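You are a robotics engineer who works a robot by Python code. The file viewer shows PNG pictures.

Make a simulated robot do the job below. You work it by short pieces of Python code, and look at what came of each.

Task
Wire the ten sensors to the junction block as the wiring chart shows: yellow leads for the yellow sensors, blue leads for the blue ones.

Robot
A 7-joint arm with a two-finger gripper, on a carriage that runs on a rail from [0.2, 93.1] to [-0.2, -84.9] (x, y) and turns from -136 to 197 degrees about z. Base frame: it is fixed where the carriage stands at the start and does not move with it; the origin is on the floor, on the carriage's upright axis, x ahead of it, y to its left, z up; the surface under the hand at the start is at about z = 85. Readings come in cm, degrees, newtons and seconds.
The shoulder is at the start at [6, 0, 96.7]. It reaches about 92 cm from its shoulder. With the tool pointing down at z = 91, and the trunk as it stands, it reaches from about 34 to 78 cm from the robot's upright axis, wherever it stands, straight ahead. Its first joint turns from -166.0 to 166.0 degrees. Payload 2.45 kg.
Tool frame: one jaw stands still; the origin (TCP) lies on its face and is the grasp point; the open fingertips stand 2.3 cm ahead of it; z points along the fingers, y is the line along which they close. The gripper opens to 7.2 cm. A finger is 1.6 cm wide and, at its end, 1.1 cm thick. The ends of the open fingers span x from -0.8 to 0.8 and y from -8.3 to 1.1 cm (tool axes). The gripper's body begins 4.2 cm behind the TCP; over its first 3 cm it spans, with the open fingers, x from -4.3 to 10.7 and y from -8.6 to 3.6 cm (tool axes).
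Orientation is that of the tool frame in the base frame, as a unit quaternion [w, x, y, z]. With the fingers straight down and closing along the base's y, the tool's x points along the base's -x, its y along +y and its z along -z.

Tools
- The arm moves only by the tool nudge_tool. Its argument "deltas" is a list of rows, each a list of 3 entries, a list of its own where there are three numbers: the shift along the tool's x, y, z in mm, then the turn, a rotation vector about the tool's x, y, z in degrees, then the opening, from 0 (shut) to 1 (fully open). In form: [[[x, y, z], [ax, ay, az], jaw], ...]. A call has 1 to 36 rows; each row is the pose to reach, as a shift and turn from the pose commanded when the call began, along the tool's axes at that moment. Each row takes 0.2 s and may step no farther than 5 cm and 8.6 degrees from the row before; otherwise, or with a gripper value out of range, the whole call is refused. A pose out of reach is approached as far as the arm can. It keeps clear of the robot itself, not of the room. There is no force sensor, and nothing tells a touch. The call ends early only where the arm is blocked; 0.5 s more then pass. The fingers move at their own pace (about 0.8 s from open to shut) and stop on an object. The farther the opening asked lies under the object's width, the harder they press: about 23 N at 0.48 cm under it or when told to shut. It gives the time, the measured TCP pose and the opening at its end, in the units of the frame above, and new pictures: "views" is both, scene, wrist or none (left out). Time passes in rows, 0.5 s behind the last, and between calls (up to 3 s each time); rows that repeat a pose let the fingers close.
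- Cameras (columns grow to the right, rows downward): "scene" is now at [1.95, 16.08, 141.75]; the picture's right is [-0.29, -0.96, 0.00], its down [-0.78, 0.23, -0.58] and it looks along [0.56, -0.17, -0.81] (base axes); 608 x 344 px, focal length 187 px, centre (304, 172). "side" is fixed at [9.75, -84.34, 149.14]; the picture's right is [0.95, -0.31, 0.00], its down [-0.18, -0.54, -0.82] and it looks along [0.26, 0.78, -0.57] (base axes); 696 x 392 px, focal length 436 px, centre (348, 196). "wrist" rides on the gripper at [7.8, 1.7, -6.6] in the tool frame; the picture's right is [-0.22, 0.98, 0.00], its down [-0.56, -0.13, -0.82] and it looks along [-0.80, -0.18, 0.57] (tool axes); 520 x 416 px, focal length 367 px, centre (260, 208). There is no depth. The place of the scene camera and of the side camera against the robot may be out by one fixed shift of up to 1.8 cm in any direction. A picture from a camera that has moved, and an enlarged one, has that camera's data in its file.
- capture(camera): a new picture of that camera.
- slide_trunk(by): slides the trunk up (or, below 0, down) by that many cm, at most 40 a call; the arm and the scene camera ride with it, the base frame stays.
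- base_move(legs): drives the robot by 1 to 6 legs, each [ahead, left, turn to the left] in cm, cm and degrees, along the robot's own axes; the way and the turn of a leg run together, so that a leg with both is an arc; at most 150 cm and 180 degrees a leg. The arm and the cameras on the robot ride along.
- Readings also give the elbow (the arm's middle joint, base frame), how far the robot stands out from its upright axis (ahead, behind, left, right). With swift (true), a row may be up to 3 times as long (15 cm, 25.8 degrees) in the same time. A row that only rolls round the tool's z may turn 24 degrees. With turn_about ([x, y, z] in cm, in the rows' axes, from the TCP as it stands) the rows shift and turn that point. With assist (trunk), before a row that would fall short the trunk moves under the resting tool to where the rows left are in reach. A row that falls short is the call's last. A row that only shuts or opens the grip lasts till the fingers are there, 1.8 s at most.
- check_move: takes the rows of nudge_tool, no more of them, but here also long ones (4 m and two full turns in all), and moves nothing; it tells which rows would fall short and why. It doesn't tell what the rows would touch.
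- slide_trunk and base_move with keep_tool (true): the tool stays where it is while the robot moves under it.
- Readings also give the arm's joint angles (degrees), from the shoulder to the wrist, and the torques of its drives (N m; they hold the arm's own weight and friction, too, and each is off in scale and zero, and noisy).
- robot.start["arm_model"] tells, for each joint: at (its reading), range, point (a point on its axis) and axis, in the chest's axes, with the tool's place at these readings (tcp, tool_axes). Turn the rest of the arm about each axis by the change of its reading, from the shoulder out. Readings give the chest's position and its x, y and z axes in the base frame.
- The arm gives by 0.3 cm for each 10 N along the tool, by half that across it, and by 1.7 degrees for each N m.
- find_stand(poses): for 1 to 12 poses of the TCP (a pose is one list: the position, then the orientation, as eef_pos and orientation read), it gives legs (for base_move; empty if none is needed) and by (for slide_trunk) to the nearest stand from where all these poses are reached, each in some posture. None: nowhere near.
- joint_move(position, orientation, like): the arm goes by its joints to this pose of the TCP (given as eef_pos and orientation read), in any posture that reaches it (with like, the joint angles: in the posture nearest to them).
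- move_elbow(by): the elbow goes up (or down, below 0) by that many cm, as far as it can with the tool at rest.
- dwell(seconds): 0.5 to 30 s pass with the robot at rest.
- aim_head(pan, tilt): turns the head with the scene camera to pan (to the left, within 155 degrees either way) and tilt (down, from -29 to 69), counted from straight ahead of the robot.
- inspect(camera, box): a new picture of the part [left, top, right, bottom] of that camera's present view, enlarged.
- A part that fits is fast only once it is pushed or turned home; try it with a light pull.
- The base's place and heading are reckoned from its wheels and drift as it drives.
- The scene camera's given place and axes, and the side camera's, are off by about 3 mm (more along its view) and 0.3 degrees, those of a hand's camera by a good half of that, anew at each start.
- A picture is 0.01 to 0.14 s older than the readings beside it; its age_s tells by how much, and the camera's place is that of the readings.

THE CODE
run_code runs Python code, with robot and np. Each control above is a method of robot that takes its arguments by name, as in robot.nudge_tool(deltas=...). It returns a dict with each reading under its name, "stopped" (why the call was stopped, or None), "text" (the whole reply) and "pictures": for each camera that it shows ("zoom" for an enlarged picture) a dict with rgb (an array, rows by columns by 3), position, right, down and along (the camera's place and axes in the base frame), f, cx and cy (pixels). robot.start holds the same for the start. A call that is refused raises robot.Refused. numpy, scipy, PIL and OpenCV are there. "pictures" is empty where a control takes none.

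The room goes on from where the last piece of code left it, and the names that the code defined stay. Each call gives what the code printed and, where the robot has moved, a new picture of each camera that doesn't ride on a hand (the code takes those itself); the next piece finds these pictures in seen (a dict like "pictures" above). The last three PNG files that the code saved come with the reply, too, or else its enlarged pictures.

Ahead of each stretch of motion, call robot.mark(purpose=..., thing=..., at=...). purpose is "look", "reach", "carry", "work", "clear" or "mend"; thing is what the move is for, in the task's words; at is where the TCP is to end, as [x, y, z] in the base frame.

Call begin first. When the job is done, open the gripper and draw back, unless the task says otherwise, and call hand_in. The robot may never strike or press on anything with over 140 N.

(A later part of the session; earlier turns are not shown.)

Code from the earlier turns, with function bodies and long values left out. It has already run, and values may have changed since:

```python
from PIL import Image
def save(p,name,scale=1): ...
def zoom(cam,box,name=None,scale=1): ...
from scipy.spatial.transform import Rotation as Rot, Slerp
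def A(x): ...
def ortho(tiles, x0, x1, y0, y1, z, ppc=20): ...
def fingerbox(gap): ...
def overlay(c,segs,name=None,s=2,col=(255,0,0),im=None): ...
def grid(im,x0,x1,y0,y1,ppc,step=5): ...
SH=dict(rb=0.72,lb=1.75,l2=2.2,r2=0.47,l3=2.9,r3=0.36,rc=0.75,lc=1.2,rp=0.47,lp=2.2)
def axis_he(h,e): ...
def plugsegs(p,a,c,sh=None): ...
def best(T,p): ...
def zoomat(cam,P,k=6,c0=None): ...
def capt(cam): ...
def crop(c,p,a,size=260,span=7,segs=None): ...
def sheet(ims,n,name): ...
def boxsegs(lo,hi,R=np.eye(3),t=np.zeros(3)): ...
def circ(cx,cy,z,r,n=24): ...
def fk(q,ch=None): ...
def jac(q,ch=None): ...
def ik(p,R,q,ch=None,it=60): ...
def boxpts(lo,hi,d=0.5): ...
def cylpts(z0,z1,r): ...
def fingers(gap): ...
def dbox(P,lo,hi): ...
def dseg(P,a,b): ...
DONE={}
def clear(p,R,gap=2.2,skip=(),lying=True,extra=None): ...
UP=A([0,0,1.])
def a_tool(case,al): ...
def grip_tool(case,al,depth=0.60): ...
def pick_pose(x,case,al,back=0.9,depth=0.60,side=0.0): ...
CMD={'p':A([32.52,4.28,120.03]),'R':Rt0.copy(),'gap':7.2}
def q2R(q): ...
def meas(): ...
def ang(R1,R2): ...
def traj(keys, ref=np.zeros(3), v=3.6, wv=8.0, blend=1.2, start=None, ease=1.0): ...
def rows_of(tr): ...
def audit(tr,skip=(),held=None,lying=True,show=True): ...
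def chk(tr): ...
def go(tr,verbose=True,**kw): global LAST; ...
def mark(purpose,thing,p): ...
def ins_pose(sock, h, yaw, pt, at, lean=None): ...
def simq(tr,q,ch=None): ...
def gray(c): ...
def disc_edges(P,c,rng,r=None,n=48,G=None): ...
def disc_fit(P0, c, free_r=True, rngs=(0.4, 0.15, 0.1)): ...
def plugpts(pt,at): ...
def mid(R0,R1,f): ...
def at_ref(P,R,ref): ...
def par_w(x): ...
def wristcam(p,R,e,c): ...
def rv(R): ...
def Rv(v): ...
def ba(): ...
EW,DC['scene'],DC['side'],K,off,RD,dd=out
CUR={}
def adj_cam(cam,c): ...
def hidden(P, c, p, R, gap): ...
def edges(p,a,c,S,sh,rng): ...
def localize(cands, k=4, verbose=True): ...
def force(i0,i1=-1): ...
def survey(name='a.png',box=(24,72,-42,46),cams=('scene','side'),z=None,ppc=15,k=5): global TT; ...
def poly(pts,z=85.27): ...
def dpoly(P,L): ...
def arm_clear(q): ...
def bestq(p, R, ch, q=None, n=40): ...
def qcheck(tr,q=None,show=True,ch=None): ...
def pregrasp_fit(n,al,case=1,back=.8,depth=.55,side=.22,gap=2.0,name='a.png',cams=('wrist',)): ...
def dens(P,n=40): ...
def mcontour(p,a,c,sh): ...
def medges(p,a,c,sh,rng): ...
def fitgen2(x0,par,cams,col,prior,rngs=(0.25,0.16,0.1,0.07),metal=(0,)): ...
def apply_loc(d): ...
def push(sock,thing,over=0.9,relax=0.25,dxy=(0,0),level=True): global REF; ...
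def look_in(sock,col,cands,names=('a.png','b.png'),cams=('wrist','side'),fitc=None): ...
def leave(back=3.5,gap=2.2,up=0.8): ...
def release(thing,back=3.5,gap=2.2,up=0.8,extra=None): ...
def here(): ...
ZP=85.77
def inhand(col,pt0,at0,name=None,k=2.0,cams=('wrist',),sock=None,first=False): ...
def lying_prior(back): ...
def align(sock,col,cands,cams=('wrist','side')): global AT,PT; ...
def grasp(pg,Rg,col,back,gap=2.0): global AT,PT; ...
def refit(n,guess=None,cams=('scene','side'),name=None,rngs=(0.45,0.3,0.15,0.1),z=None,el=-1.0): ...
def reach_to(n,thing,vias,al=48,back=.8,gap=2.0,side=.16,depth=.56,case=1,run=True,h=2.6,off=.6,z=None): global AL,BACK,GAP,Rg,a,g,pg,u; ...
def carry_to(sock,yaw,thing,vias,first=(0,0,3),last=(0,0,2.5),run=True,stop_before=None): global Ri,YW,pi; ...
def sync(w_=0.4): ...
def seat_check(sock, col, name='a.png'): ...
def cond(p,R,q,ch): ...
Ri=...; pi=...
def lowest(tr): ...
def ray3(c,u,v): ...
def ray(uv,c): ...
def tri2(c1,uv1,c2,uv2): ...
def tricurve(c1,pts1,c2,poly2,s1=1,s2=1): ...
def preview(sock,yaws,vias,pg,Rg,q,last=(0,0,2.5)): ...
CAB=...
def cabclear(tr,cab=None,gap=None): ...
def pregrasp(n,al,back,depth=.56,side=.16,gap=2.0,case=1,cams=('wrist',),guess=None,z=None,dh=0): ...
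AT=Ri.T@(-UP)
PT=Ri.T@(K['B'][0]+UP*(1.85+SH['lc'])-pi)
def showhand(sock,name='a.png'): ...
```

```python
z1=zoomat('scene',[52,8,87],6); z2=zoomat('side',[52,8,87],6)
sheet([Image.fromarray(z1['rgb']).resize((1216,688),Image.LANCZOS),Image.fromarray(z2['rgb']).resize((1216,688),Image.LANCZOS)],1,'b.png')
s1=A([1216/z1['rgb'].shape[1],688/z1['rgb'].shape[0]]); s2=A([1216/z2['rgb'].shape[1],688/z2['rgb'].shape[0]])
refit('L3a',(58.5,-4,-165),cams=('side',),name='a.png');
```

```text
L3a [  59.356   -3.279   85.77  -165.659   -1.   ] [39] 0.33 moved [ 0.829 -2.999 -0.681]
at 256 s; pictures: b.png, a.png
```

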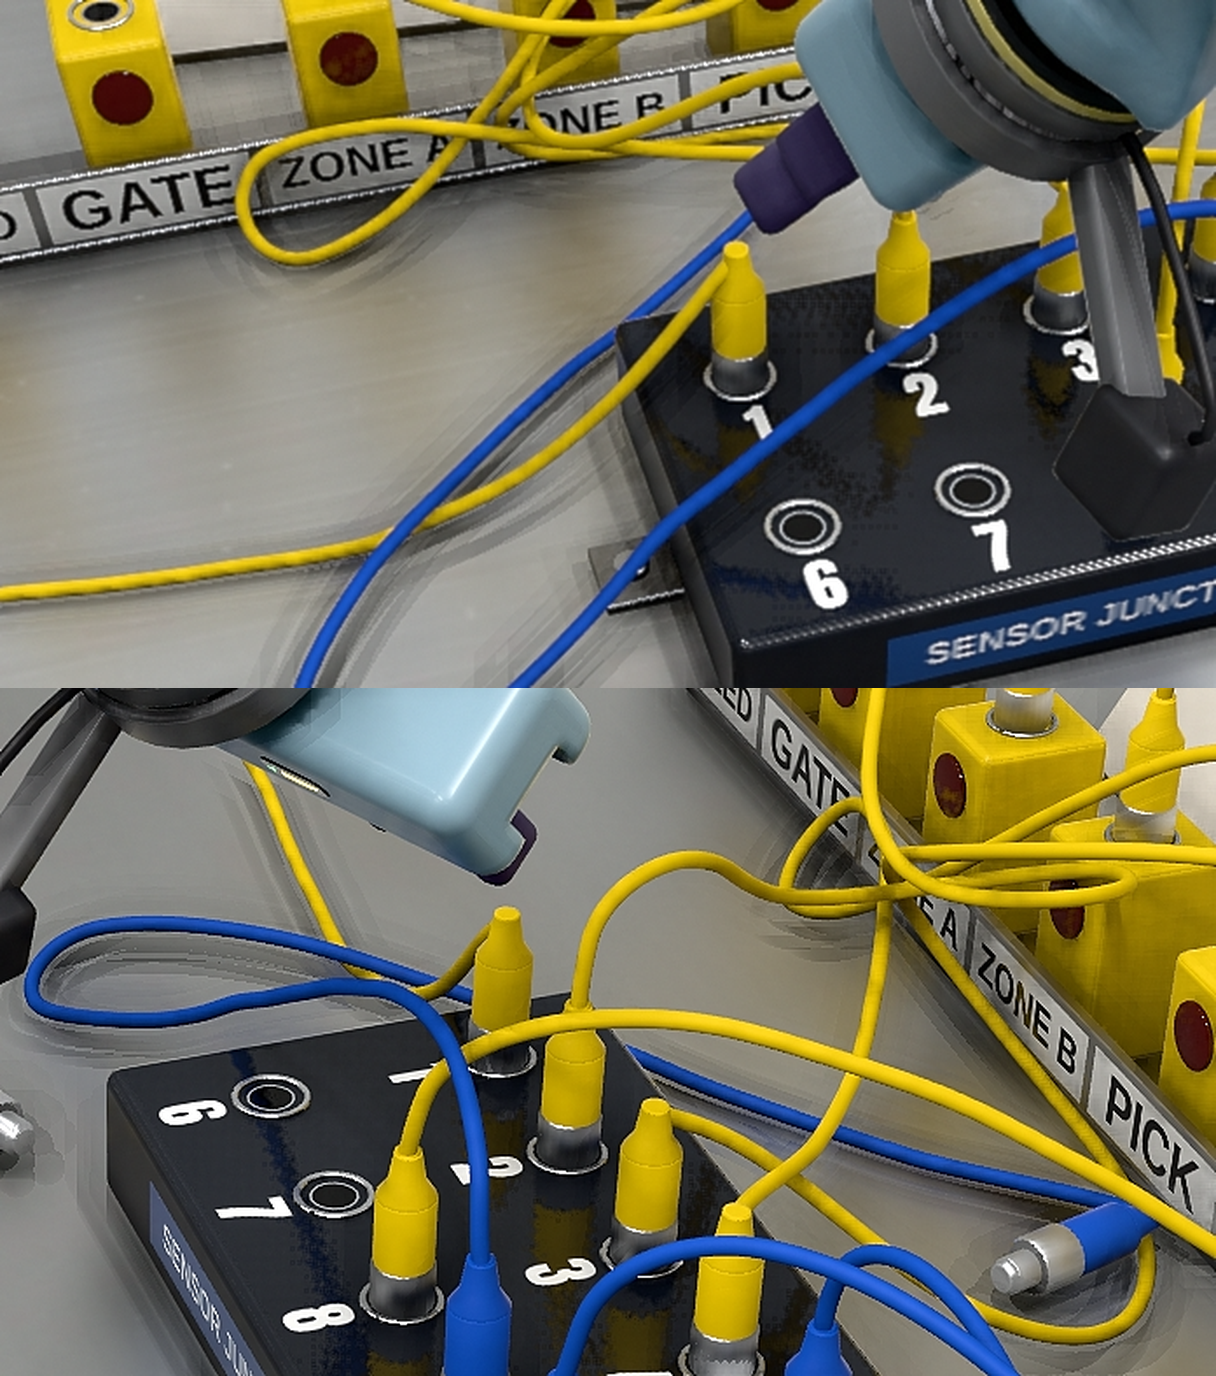

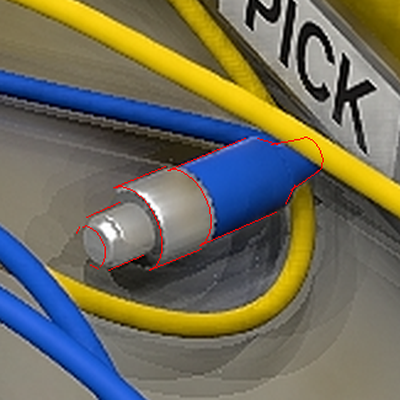

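```python
o=A([0,688])
print('L3 a'); Ca=tricurve(z1,[(308,686),(345,610),(400,535),(470,462),(540,395),(610,335),(680,275),(745,218)],z2,A([(60,935),(110,923),(180,925),(260,937),(340,956),(420,980),(470,997),(630,1053),(720,1092),(830,1134),(950,1168),(1100,1200)])-o,s1,s2)
print('COUNT'); Cc=tricurve(z1,[(245,215),(265,160),(330,130),(400,125),(480,132),(560,148),(650,152),(735,153)],z2,A([(790,880),(800,840),(830,808),(858,805),(880,850),(883,920),(875,1000),(855,1080),(820,1145),(750,1203)])-o,s1,s2)
print('INFEED'); Ci=tricurve(z1,[(795,70),(740,80),(680,110),(610,140),(550,140),(528,115)],z2,A([(581,1000),(590,940),(620,890),(690,860),(740,880),(800,897),(870,893),(920,885)])-o,s1,s2)
print('L4'); C4=tricurve(z1,[(380,543),(450,513),(520,475),(600,410),(660,345),(720,275)],z2,A([(250,765),(300,875),(345,965),(380,985),(425,995),(460,970),(490,930)])-o,s1,s2)
```

```text
L3 a
(308, 686) [array([42.2, 18.2, 86.3])]
(345, 610) [array([44.5, 16.9, 86.4])]
(400, 535) [array([46.9, 15. , 86.3])]
(470, 462) [array([49.4, 12.6, 86.1])]
(540, 395) [array([51.9, 10. , 85.7])]
(610, 335) [array([54.5,  7.4, 85.2])]
(680, 275) [array([57. ,  4.5, 84.9])]
(745, 218) [array([58.7,  2. , 85.2])]
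COUNT
(245, 215) [array([61.8, 17. , 86.4]), array([64.3, 17. , 84.6])]
(265, 160) [array([62.6, 16. , 87.6]), array([62.9, 16. , 87.4])]
(330, 130) [array([61.6, 13.9, 88.9]), array([61.7, 13.9, 88.8])]
(400, 125) [array([59.7, 12. , 89.9]), array([61.3, 11.9, 88.8])]
(480, 132) [array([58. ,  9.9, 90.4]), array([60.4,  9.6, 88.8])]
(560, 148) [array([59.3,  7.5, 88.5])]
(650, 152) [array([58. ,  5. , 88.7])]
(735, 153) [array([56.6,  2.7, 89.1])]
INFEED
(795, 70) [array([51.7,  2.3, 94.9])]
(740, 80) [array([53.8,  3.2, 93.5])]
(680, 110) [array([54.1,  4.9, 92.7])]
(610, 140) [array([54.9,  6.7, 91.6])]
(550, 140) [array([57.6,  8. , 90. ])]
(528, 115) [array([59.5,  8.3, 89.6])]
L4
(380, 543) [array([47.4, 15.5, 85.6]), array([47.8, 15.5, 85.3])]
(450, 513) [array([46.6, 13.6, 86.9]), array([47.1, 13.5, 86.5])]
(520, 475) [array([45.7, 11.6, 88.6]), array([47.3, 11.5, 87.2])]
(600, 410) [array([44.1,  9.6, 91.6]), array([47.6,  9. , 88.6])]
(660, 345) [array([42.8,  8.2, 94.4]), array([47.6,  7.3, 90.3])]
(720, 275) []
at 256 s; pictures: none, as the robot has not moved
```

```python
CAB.update(L4=A([[47.6,5.3,92.6],[47.6,7.3,90.3],[47.6,9,88.6],[47.3,11.5,87.2],[47.4,15.5,85.6]]),INF=A([[47.6,.5,92.8],[49,1,95.5],[51.7,2.3,94.9],[54.1,4.9,92.7],[54.9,6.7,91.6],[57.6,8,90],[59.5,8.3,89.6]]),CNT=A([[47.6,-8.7,92.6],[56.6,2.7,89.1],[59.3,7.5,88.5],[61.6,13.9,88.9],[62,17,86.4]]))
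CAB['L3']=A([[41.7,-8.7,93],[41.8,-6,95.3],[41.8,-3,95.4],[41.8,.2,94.5],[41.6,2.9,93.4],[41.1,6.2,91.8],[40.5,10,89],[39.3,14,86.8],[38.6,17,85.6]])
AL,GAP=48,1.3; g,a,u=grip_tool(1,AL,.56)
xc=A([52.3,9.65,ZP-.03,-46,0]); pg,Rg=pick_pose(xc,1,AL,back=0,depth=.56,side=-.15); print(clear(pg,Rg,GAP,skip=('L3a',)))
pre=pg+UP*2.4-axis_he(-46,0)*.6-Rg[:,1]*.3
ks=[(at_ref(P,mid(CMD['R'],Rg,f),g),mid(CMD['R'],Rg,f),GAP) for P,f in [([48,5,101],.12),([51,12,99],.6),([50.5,12.5,93],.97)]]
tr=traj(ks+[(pre,Rg,GAP,2.0)],ref=g); audit(tr); Q=qcheck(tr); chk(tr); cabclear(tr+[(pg,Rg,GAP)])
```

```text
{'body': (2.18, 'table'), 'cam': (4.92, '1'), 'wrist': (5.19, 'table'), 'fing': (0.71, 'block')}
22 rows, max step [2.2 7.6] {'body': (4.58, 'table', 21), 'cam': (7.2, '1', 21), 'wrist': (7.59, 'table', 21), 'fing': (1.02, 'block', 21)}
end q [ -3.  20.  33. 119. -92.  74. -74.] margin [143.  75. 111.  17.  72.  87.  92.] dq [ 2.  2.  3.  6. 12.  5.  4.] ikerr 0.0 min|q6| 36.0 arm clear 11.6 elbow [ 23.   3. 122.]
every row is in reach
[(np.float64(2.3), 'fing-INF'), (np.float64(2.8), 'fing-INF'), (np.float64(4.2), 'fing-INF'), (np.float64(5.1), 'fing-INF'), (np.float64(5.5), 'fing-INF'), (np.float64(5.9), 'fing-INF'), (np.float64(6.4), 'fing-INF'), (np.float64(6.6), 'fing-L4'), (np.float64(6.8), 'fing-L4'), (np.float64(7.1), 'fing-L4'), (np.float64(7.5), 'fing-L4'), (np.float64(7.4), 'fing-L4'), (np.float64(6.9), 'fing-L4'), (np.float64(6.4), 'fing-L4'), (np.float64(5.9), 'fing-L4'), (np.float64(5.5), 'fing-L4'), (np.float64(4.9), 'fing-L4'), (np.float64(4.1), 'fing-L4'), (np.float64(3.1), 'fing-L4'), (np.float64(2.6), 'fing-L4'), (np.float64(2.0), 'fing-L4'), (np.float64(2.0), 'fing-L4'), (np.float64(1.0), 'fing-L4')]
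at 256 s; pictures: scene, side
```

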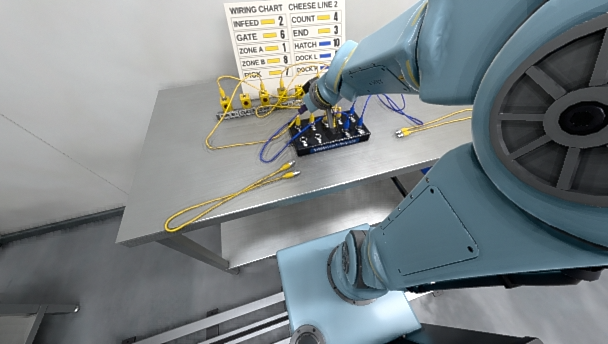

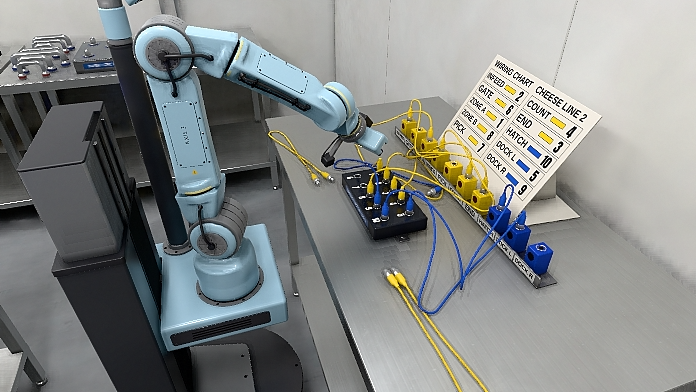

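```python
mark('mend','blue lead for DOCK R, its cable, to draw the plug out of the trough',pg); go(tr); here(); print(CUR['p']-CMD['p']); sync()
cw=capt('wrist'); Ca_=A(Ca); segs=np.stack([Ca_[:-1],Ca_[1:]],1)
im=overlay(cw,fingerbox(GAP)@Rg.T+pg,'a.png',col=(0,255,0))
grid(ortho([cw],46,60,2,16,85.65,60),46,60,2,16,60,1).save('b.png'); save(zoomat('scene',[52,10,87],6),'c.png',2)
```

```text
t 261.4 err [-0.11  0.04  0.19] [ 0.19  0.08 -0.08] gap 1.35 q [-2.3, 19.6, 33.9, 118.4, -91.9, 74.3, -74.7] tau [0.07, -14.69, 0.9, -7.4, -0.67, -0.06, 0.06]
[-0.066  0.085  0.228]
at 261 s; pictures: scene, side, a.png, b.png, c.png
```

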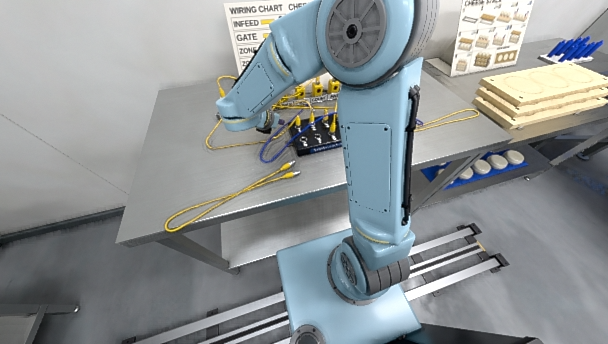

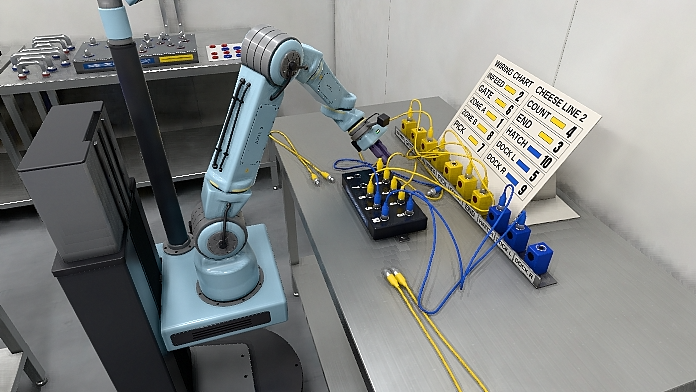

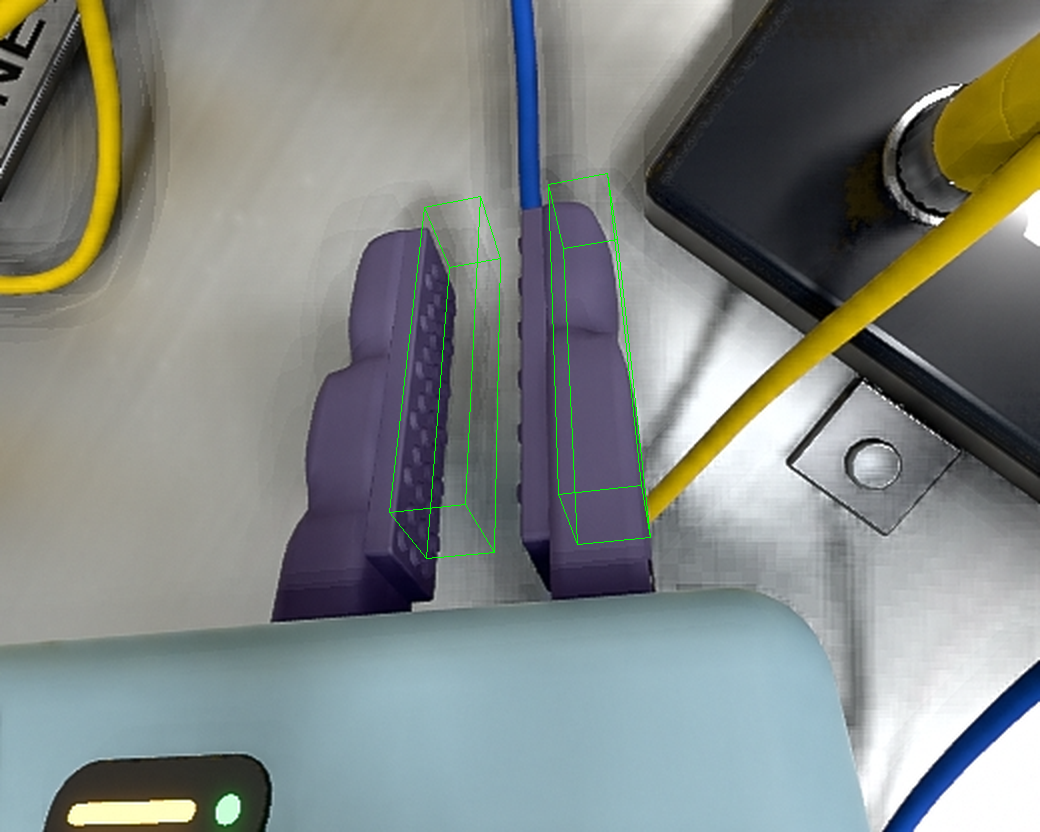

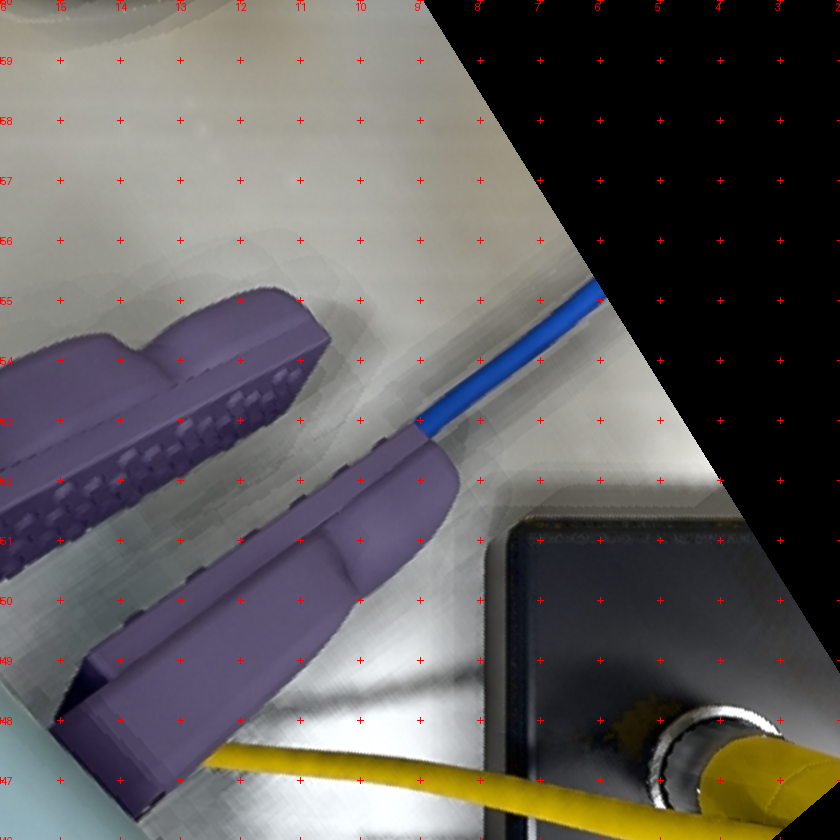

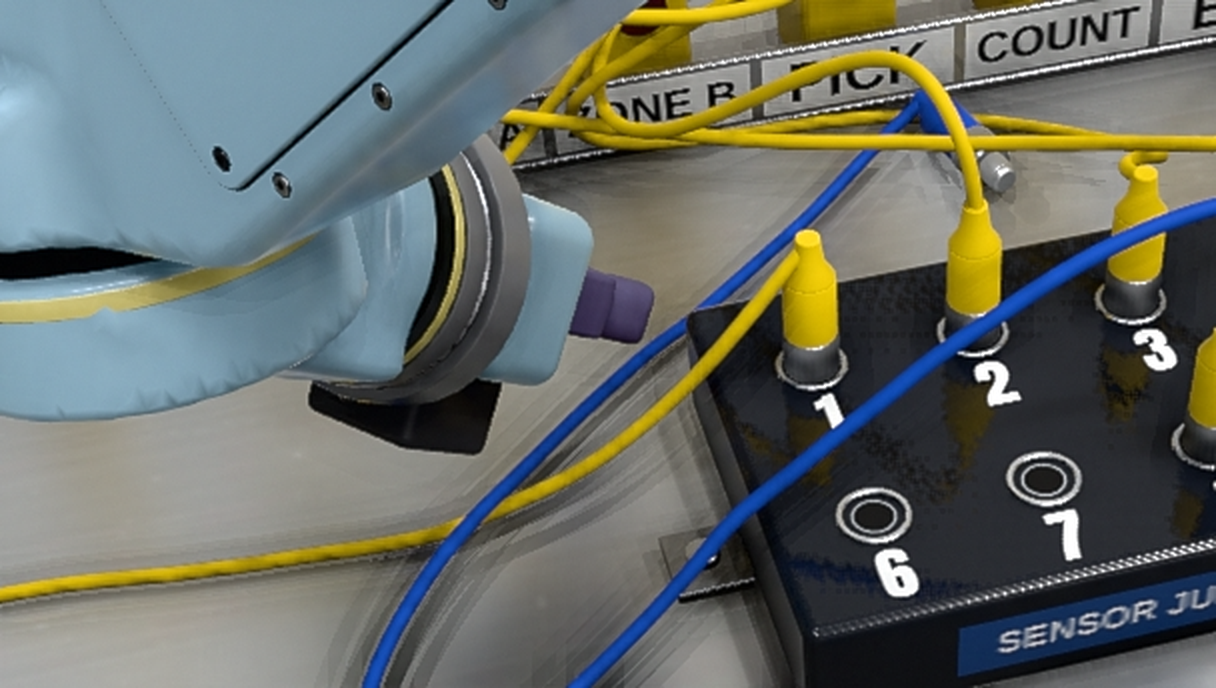

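```python
xc=A([52.27,9.65,ZP-.03,-49,0]); pg,Rg=pick_pose(xc,1,AL,back=0,depth=.56,side=-.17); print(clear(pg,Rg,GAP,skip=('L3a',)))
go(traj([(pg+UP*1.2,Rg,GAP,1.2),(pg,Rg,GAP,.7)],blend=.5)+[(pg,Rg,GAP),(pg,Rg,0)]); here(); print(CUR['p']-CMD['p'])
save(zoomat('wrist',CUR['p']+CUR['R']@g,2),'a.png',2); save(zoomat('scene',[52,10,87],6),'c.png',2)
```

```text
{'body': (2.18, 'table'), 'cam': (4.91, '1'), 'wrist': (5.19, 'table'), 'fing': (0.69, 'block')}
t 262.9 err [-0.04  0.15 -0.07] [0.23 0.06 0.06] gap 0.33 q [-3.3, 22.9, 32.4, 119.2, -94.3, 74.9, -69.5] tau [-0.28, -15.95, 1.25, -6.76, -0.62, 0.11, 0.07]
[ 0.129  0.081 -0.042]
at 263 s; pictures: scene, side, a.png, c.png
```

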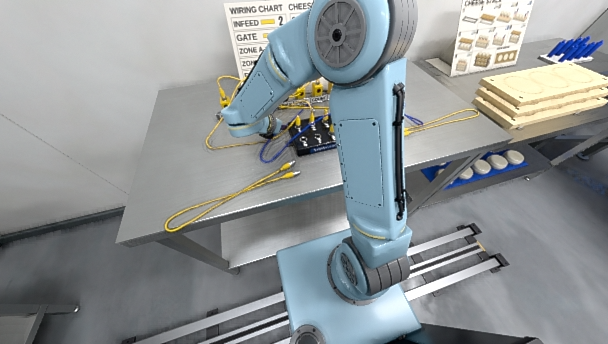

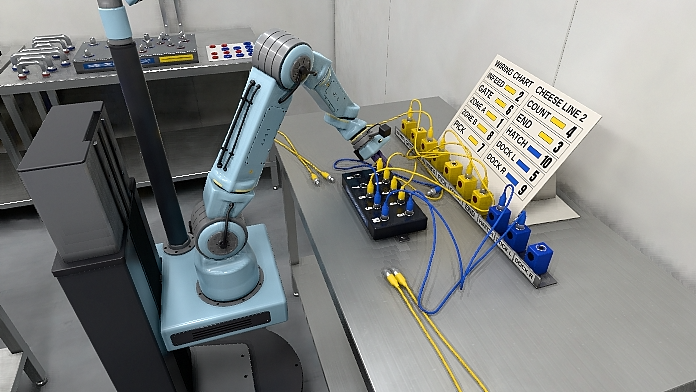

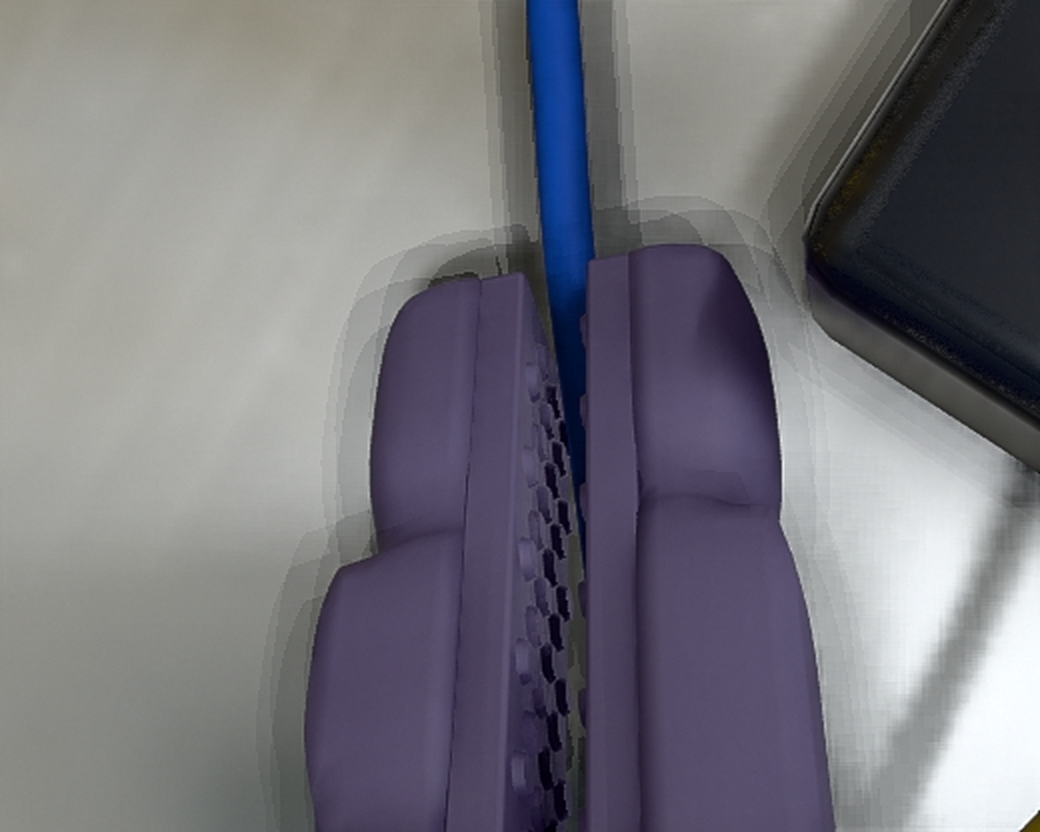

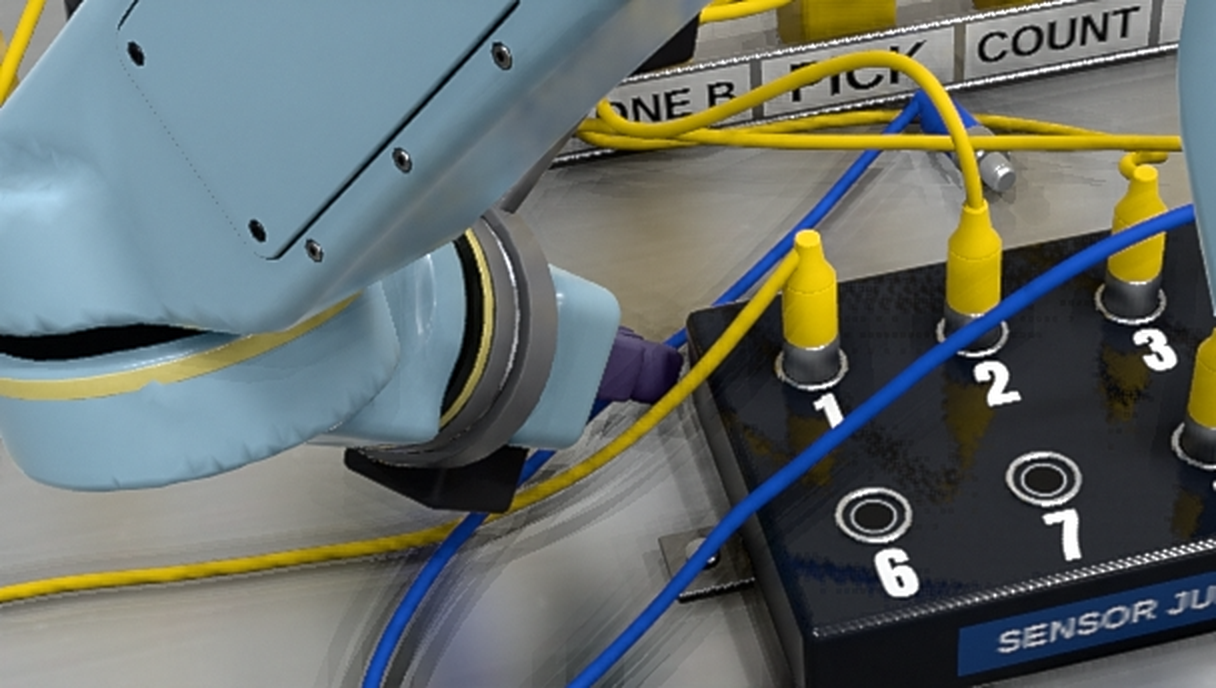

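```python
def Rhp(h,pitch=0,al=48):
    _,R=pick_pose(A([0,0,0,h,0]),1,al); return Rot.from_rotvec(np.radians(pitch)*A([-np.sin(np.radians(h)),np.cos(np.radians(h)),0])).as_matrix()@R
gc=g+A([0,.53,0])
def K_(P,h,pitch=0,gap=0,v=3.0): R=Rhp(h,pitch); return (A(P)-R@gc,R,gap,v)
print((Rhp(0,20)@a).round(2), CMD['p']+CMD['R']@gc)
tr=traj([K_([48.3,15,88],-50,4,v=2.0),K_([43.8,21,92.5],-48,14,v=2.4),K_([42,22,108],-35,22,v=3.0)],ref=gc); audit(tr); qcheck(tr); chk(tr)
mark('mend','blue lead for DOCK R, draw its plug out of the trough',tr[-1][0]); go(tr); here()
zoom('side',[270,70,480,240],'b.png',2); save(zoomat('scene',[42,15,95],3),'c.png',2); save(capt('wrist'),'a.png',2)
```

```text
[ 0.94  0.   -0.34] [51.998  9.414 85.74 ]
15 rows, max step [3.  2.9] {'body': (2.28, 'table', 0), 'cam': (5.0, '1', 0), 'wrist': (5.3, 'table', 0), 'fing': (0.73, 'block', 0)}
end q [  -2.    6.   45.   90.  -61.  100. -126.] margin [156.  90. 102.  28.  70.  64.  46.] dq [2. 3. 2. 4. 4. 3. 8.] ikerr 0.0 min|q6| 76.0 arm clear 10.9 elbow [ 13.   3. 125.]
every row is in reach
t 266.4 err [-0.16  0.2  -0.08] [0.17 0.03 0.17] gap 0.28 q [-3.0, 5.6, 44.2, 90.3, -60.3, 99.4, -125.6] tau [-0.6, -9.74, 0.35, -9.04, -0.63, -0.39, 0.09]
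at 268 s; pictures: scene, side, b.png, c.png, a.png
```

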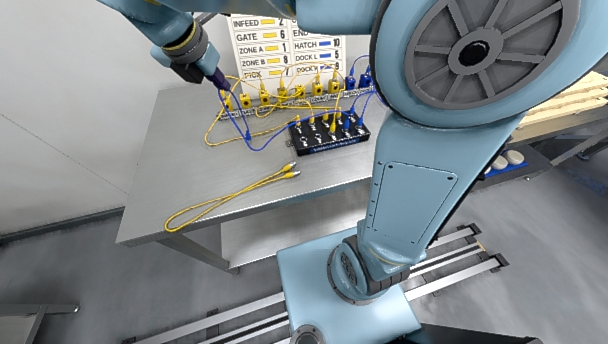

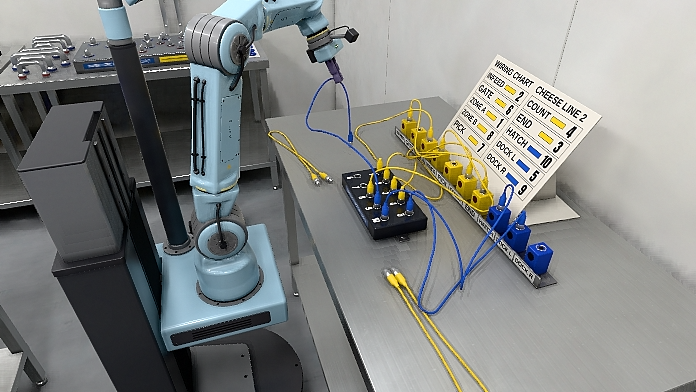

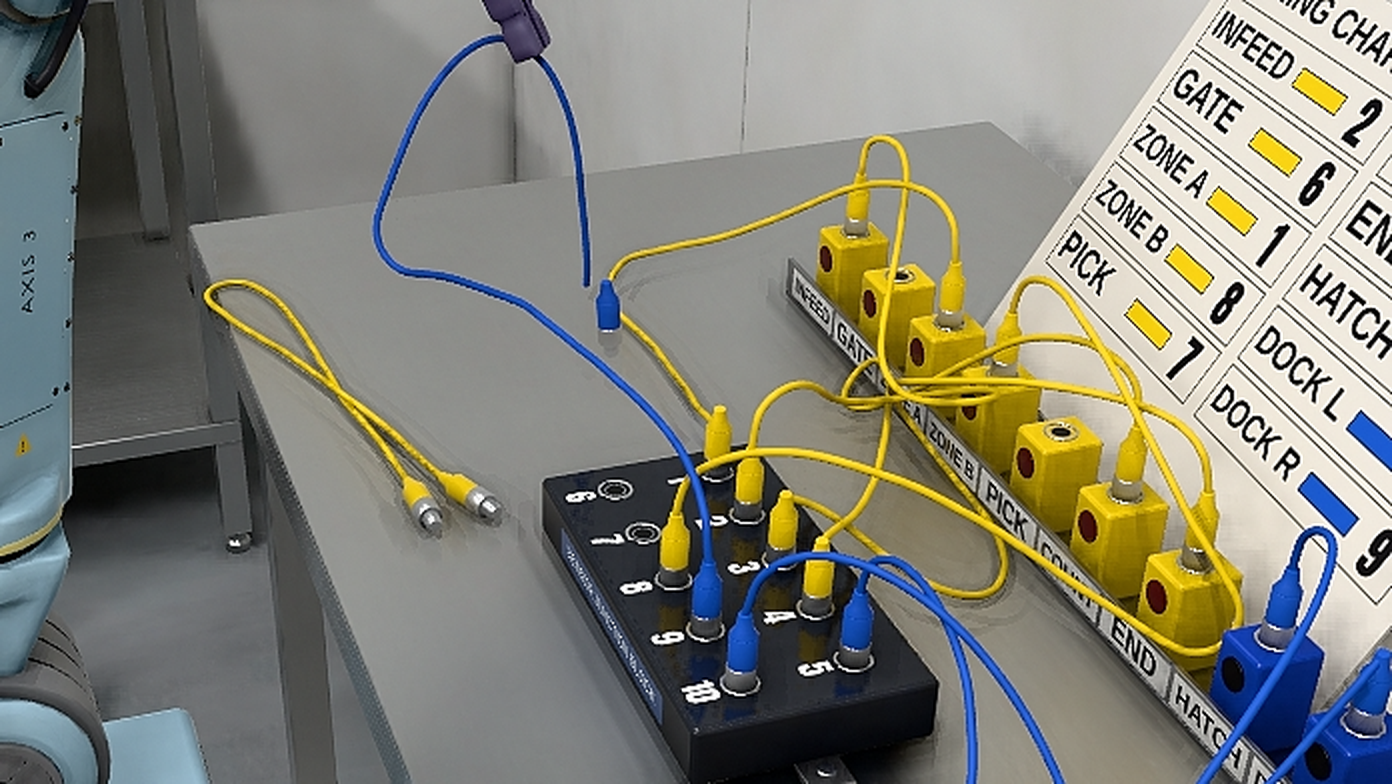

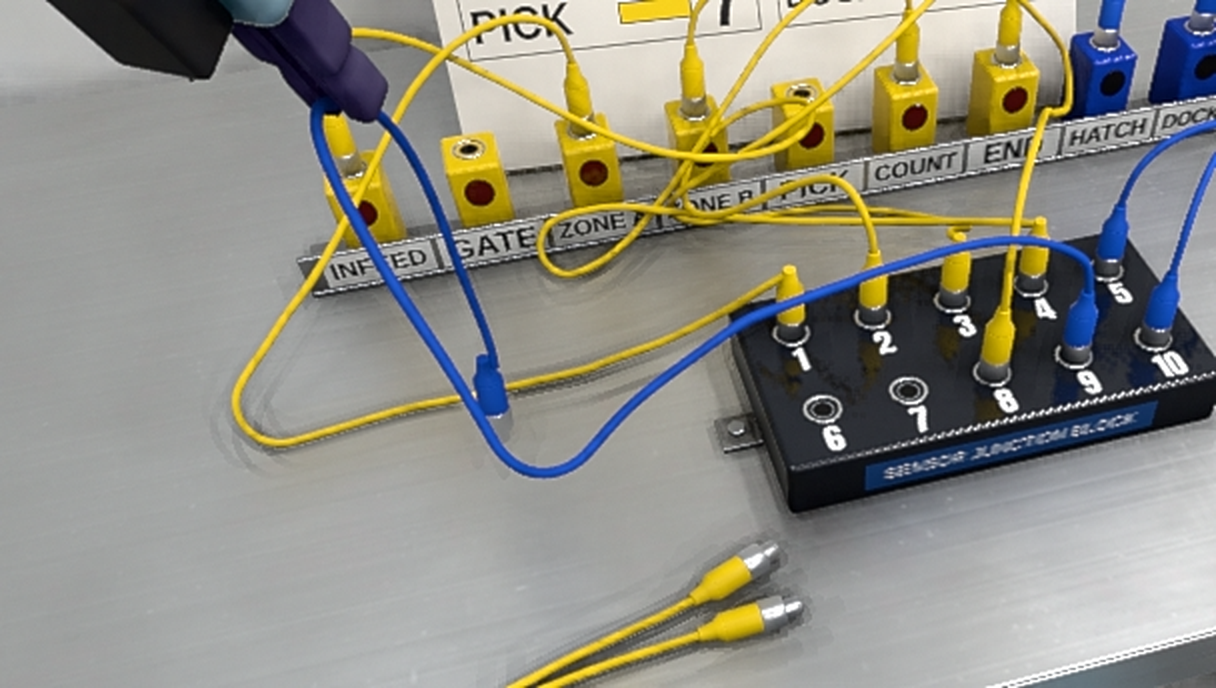

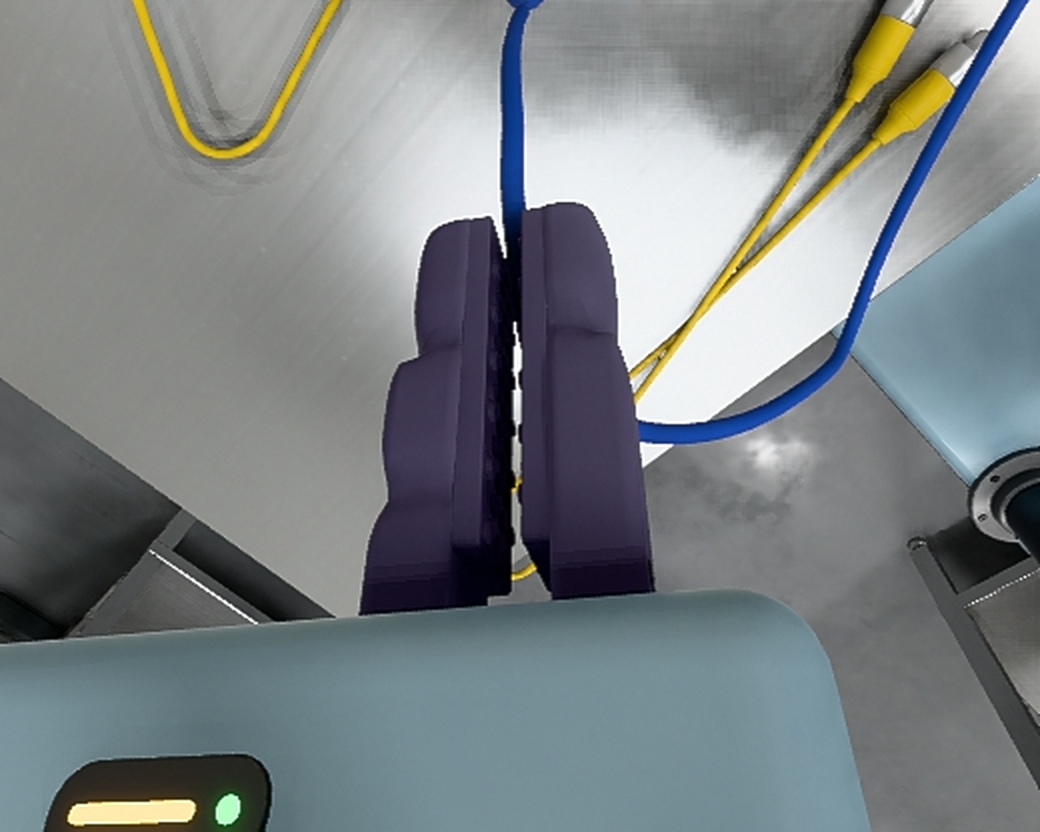

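```python
z1=zoomat('scene',[44,20,95],4); z2=zoomat('side',[44,20,95],4)
sheet([Image.fromarray(z1['rgb']).resize((1216,688),Image.LANCZOS),Image.fromarray(z2['rgb']).resize((1216,688),Image.LANCZOS)],1,'b.png')
s1=A([1216/z1['rgb'].shape[1],688/z1['rgb'].shape[0]]); s2=A([1216/z2['rgb'].shape[1],688/z2['rgb'].shape[0]])
tr=traj([K_([52.5,20.5,107.5],-22,18,v=2.2),K_([52.5,20.5,103.5],-20,18,v=1.6),K_([49,20.7,99.5],-19,18,v=2),K_([42.5,21,94.5],-17,16,v=2.2),K_([37,21.2,88.5],-15,10,v=2.2)],ref=gc); audit(tr,skip=('L3a',)); Q=qcheck(tr); chk(tr); print(Q[::2,:7].round())
```

```text
20 rows, max step [2.2 2.8] {'body': (6.21, 'table', 19), 'cam': (14.18, 'L5a', 19), 'wrist': (9.55, 'table', 19), 'fing': (6.66, 'L5a', 19)}
end q [ -4.   4.  50. 133. -73.  53. -83.] margin [160.  87.  97.  14.  91.  65.  36.] dq [2. 2. 1. 4. 5. 4. 8.] ikerr 0.0 min|q6| 53.0 arm clear 12.7 elbow [ 11.   3. 125.]
every row is in reach
[[  -3.    6.   44.   90.  -61.   99. -126.]
 [  -2.    9.   43.   88.  -62.   95. -130.]
 [  -1.   12.   43.   85.  -63.   91. -134.]
 [   1.   14.   43.   86.  -63.   85. -135.]
 [   2.   14.   44.   92.  -61.   78. -130.]
 [   3.   11.   45.  101.  -59.   71. -124.]
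 [   3.    7.   46.  110.  -57.   65. -118.]
 [   2.    4.   47.  118.  -58.   59. -110.]
 [  -0.    3.   48.  126.  -64.   54.  -97.]
 [  -3.    4.   50.  133.  -72.   53.  -84.]]
at 274 s; pictures: scene, side, b.png
```

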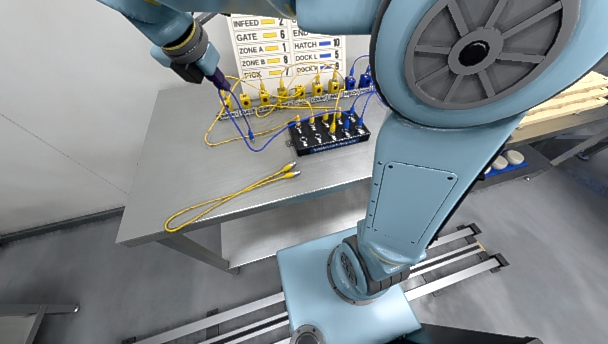

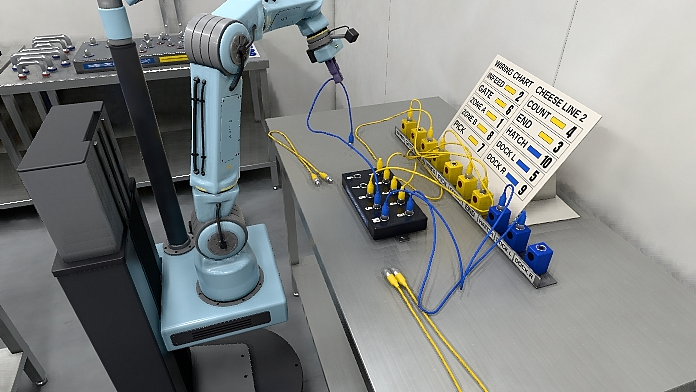

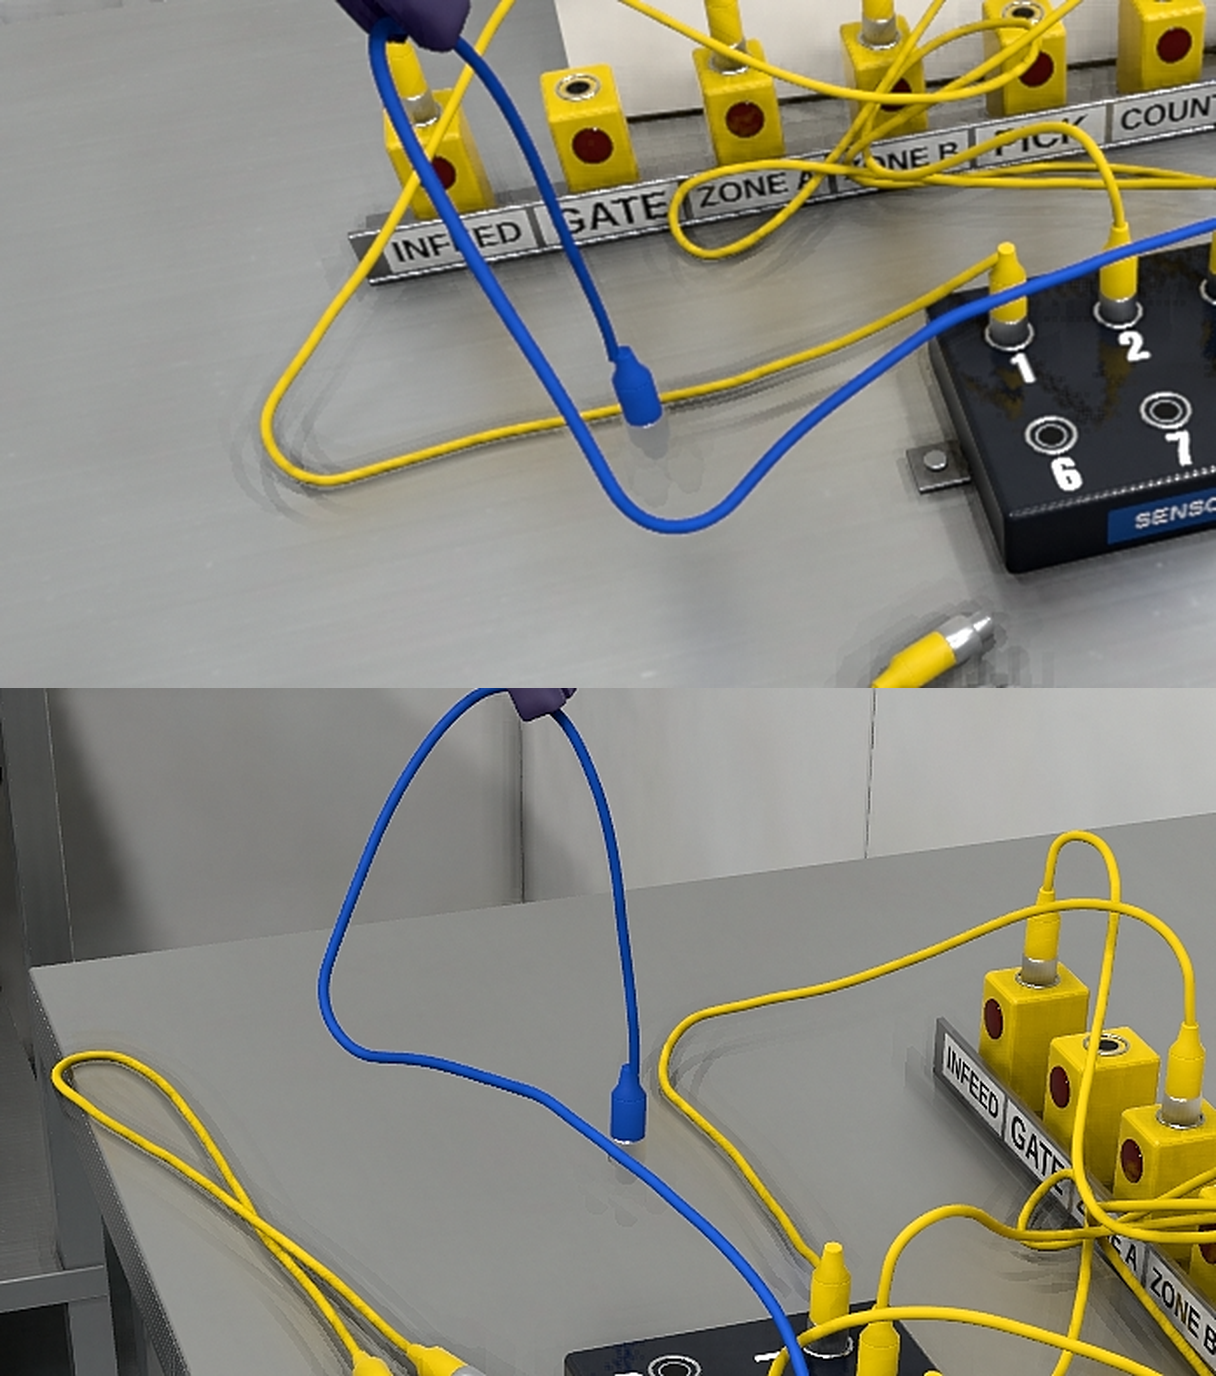

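```python
Pq,e_=tri2(z1,A([643,420])/s1,z2,A([627,1140-688])/s2); print(Pq,e_)
off=Pq-(CMD['p']+CMD['R']@gc); print(off); zt=85-(off[2]-2.1)
tr=traj([K_([52.5,20.5,max(107.5,zt+2)],-22,18,v=2.0),K_([52.5,20.5,zt-.5],-20,18,v=1.4),K_([49,20.7,zt-4.5],-19,18,v=2),K_([42.5,21,94.5],-17,16,v=2.2),K_([37,21.2,88.3],-15,10,v=2.2)],ref=gc); chk(tr)
mark('mend','blue lead for DOCK R, lay its plug where it can be gripped',tr[-1][0]); go(tr); here()
survey('s.png',box=(20,66,-10,40),cams=('scene','side'),ppc=15,k=6); zoom('side',[260,100,460,240],'b.png',2);
```

```text
[44.779 19.699 90.43 ] 0.3470463435610257
[  2.779  -2.301 -17.57 ]
every row is in reach
t 280.6 err [-0.01  0.19 -0.21] [-0.07 -0.03  0.02] gap 0.32 q [-3.4, 4.5, 50.3, 133.4, -74.2, 53.5, -81.3] tau [-0.46, -7.61, -0.05, -7.3, -0.47, -0.01, 0.08]
at 281 s; pictures: scene, side, s.png, b.png
```

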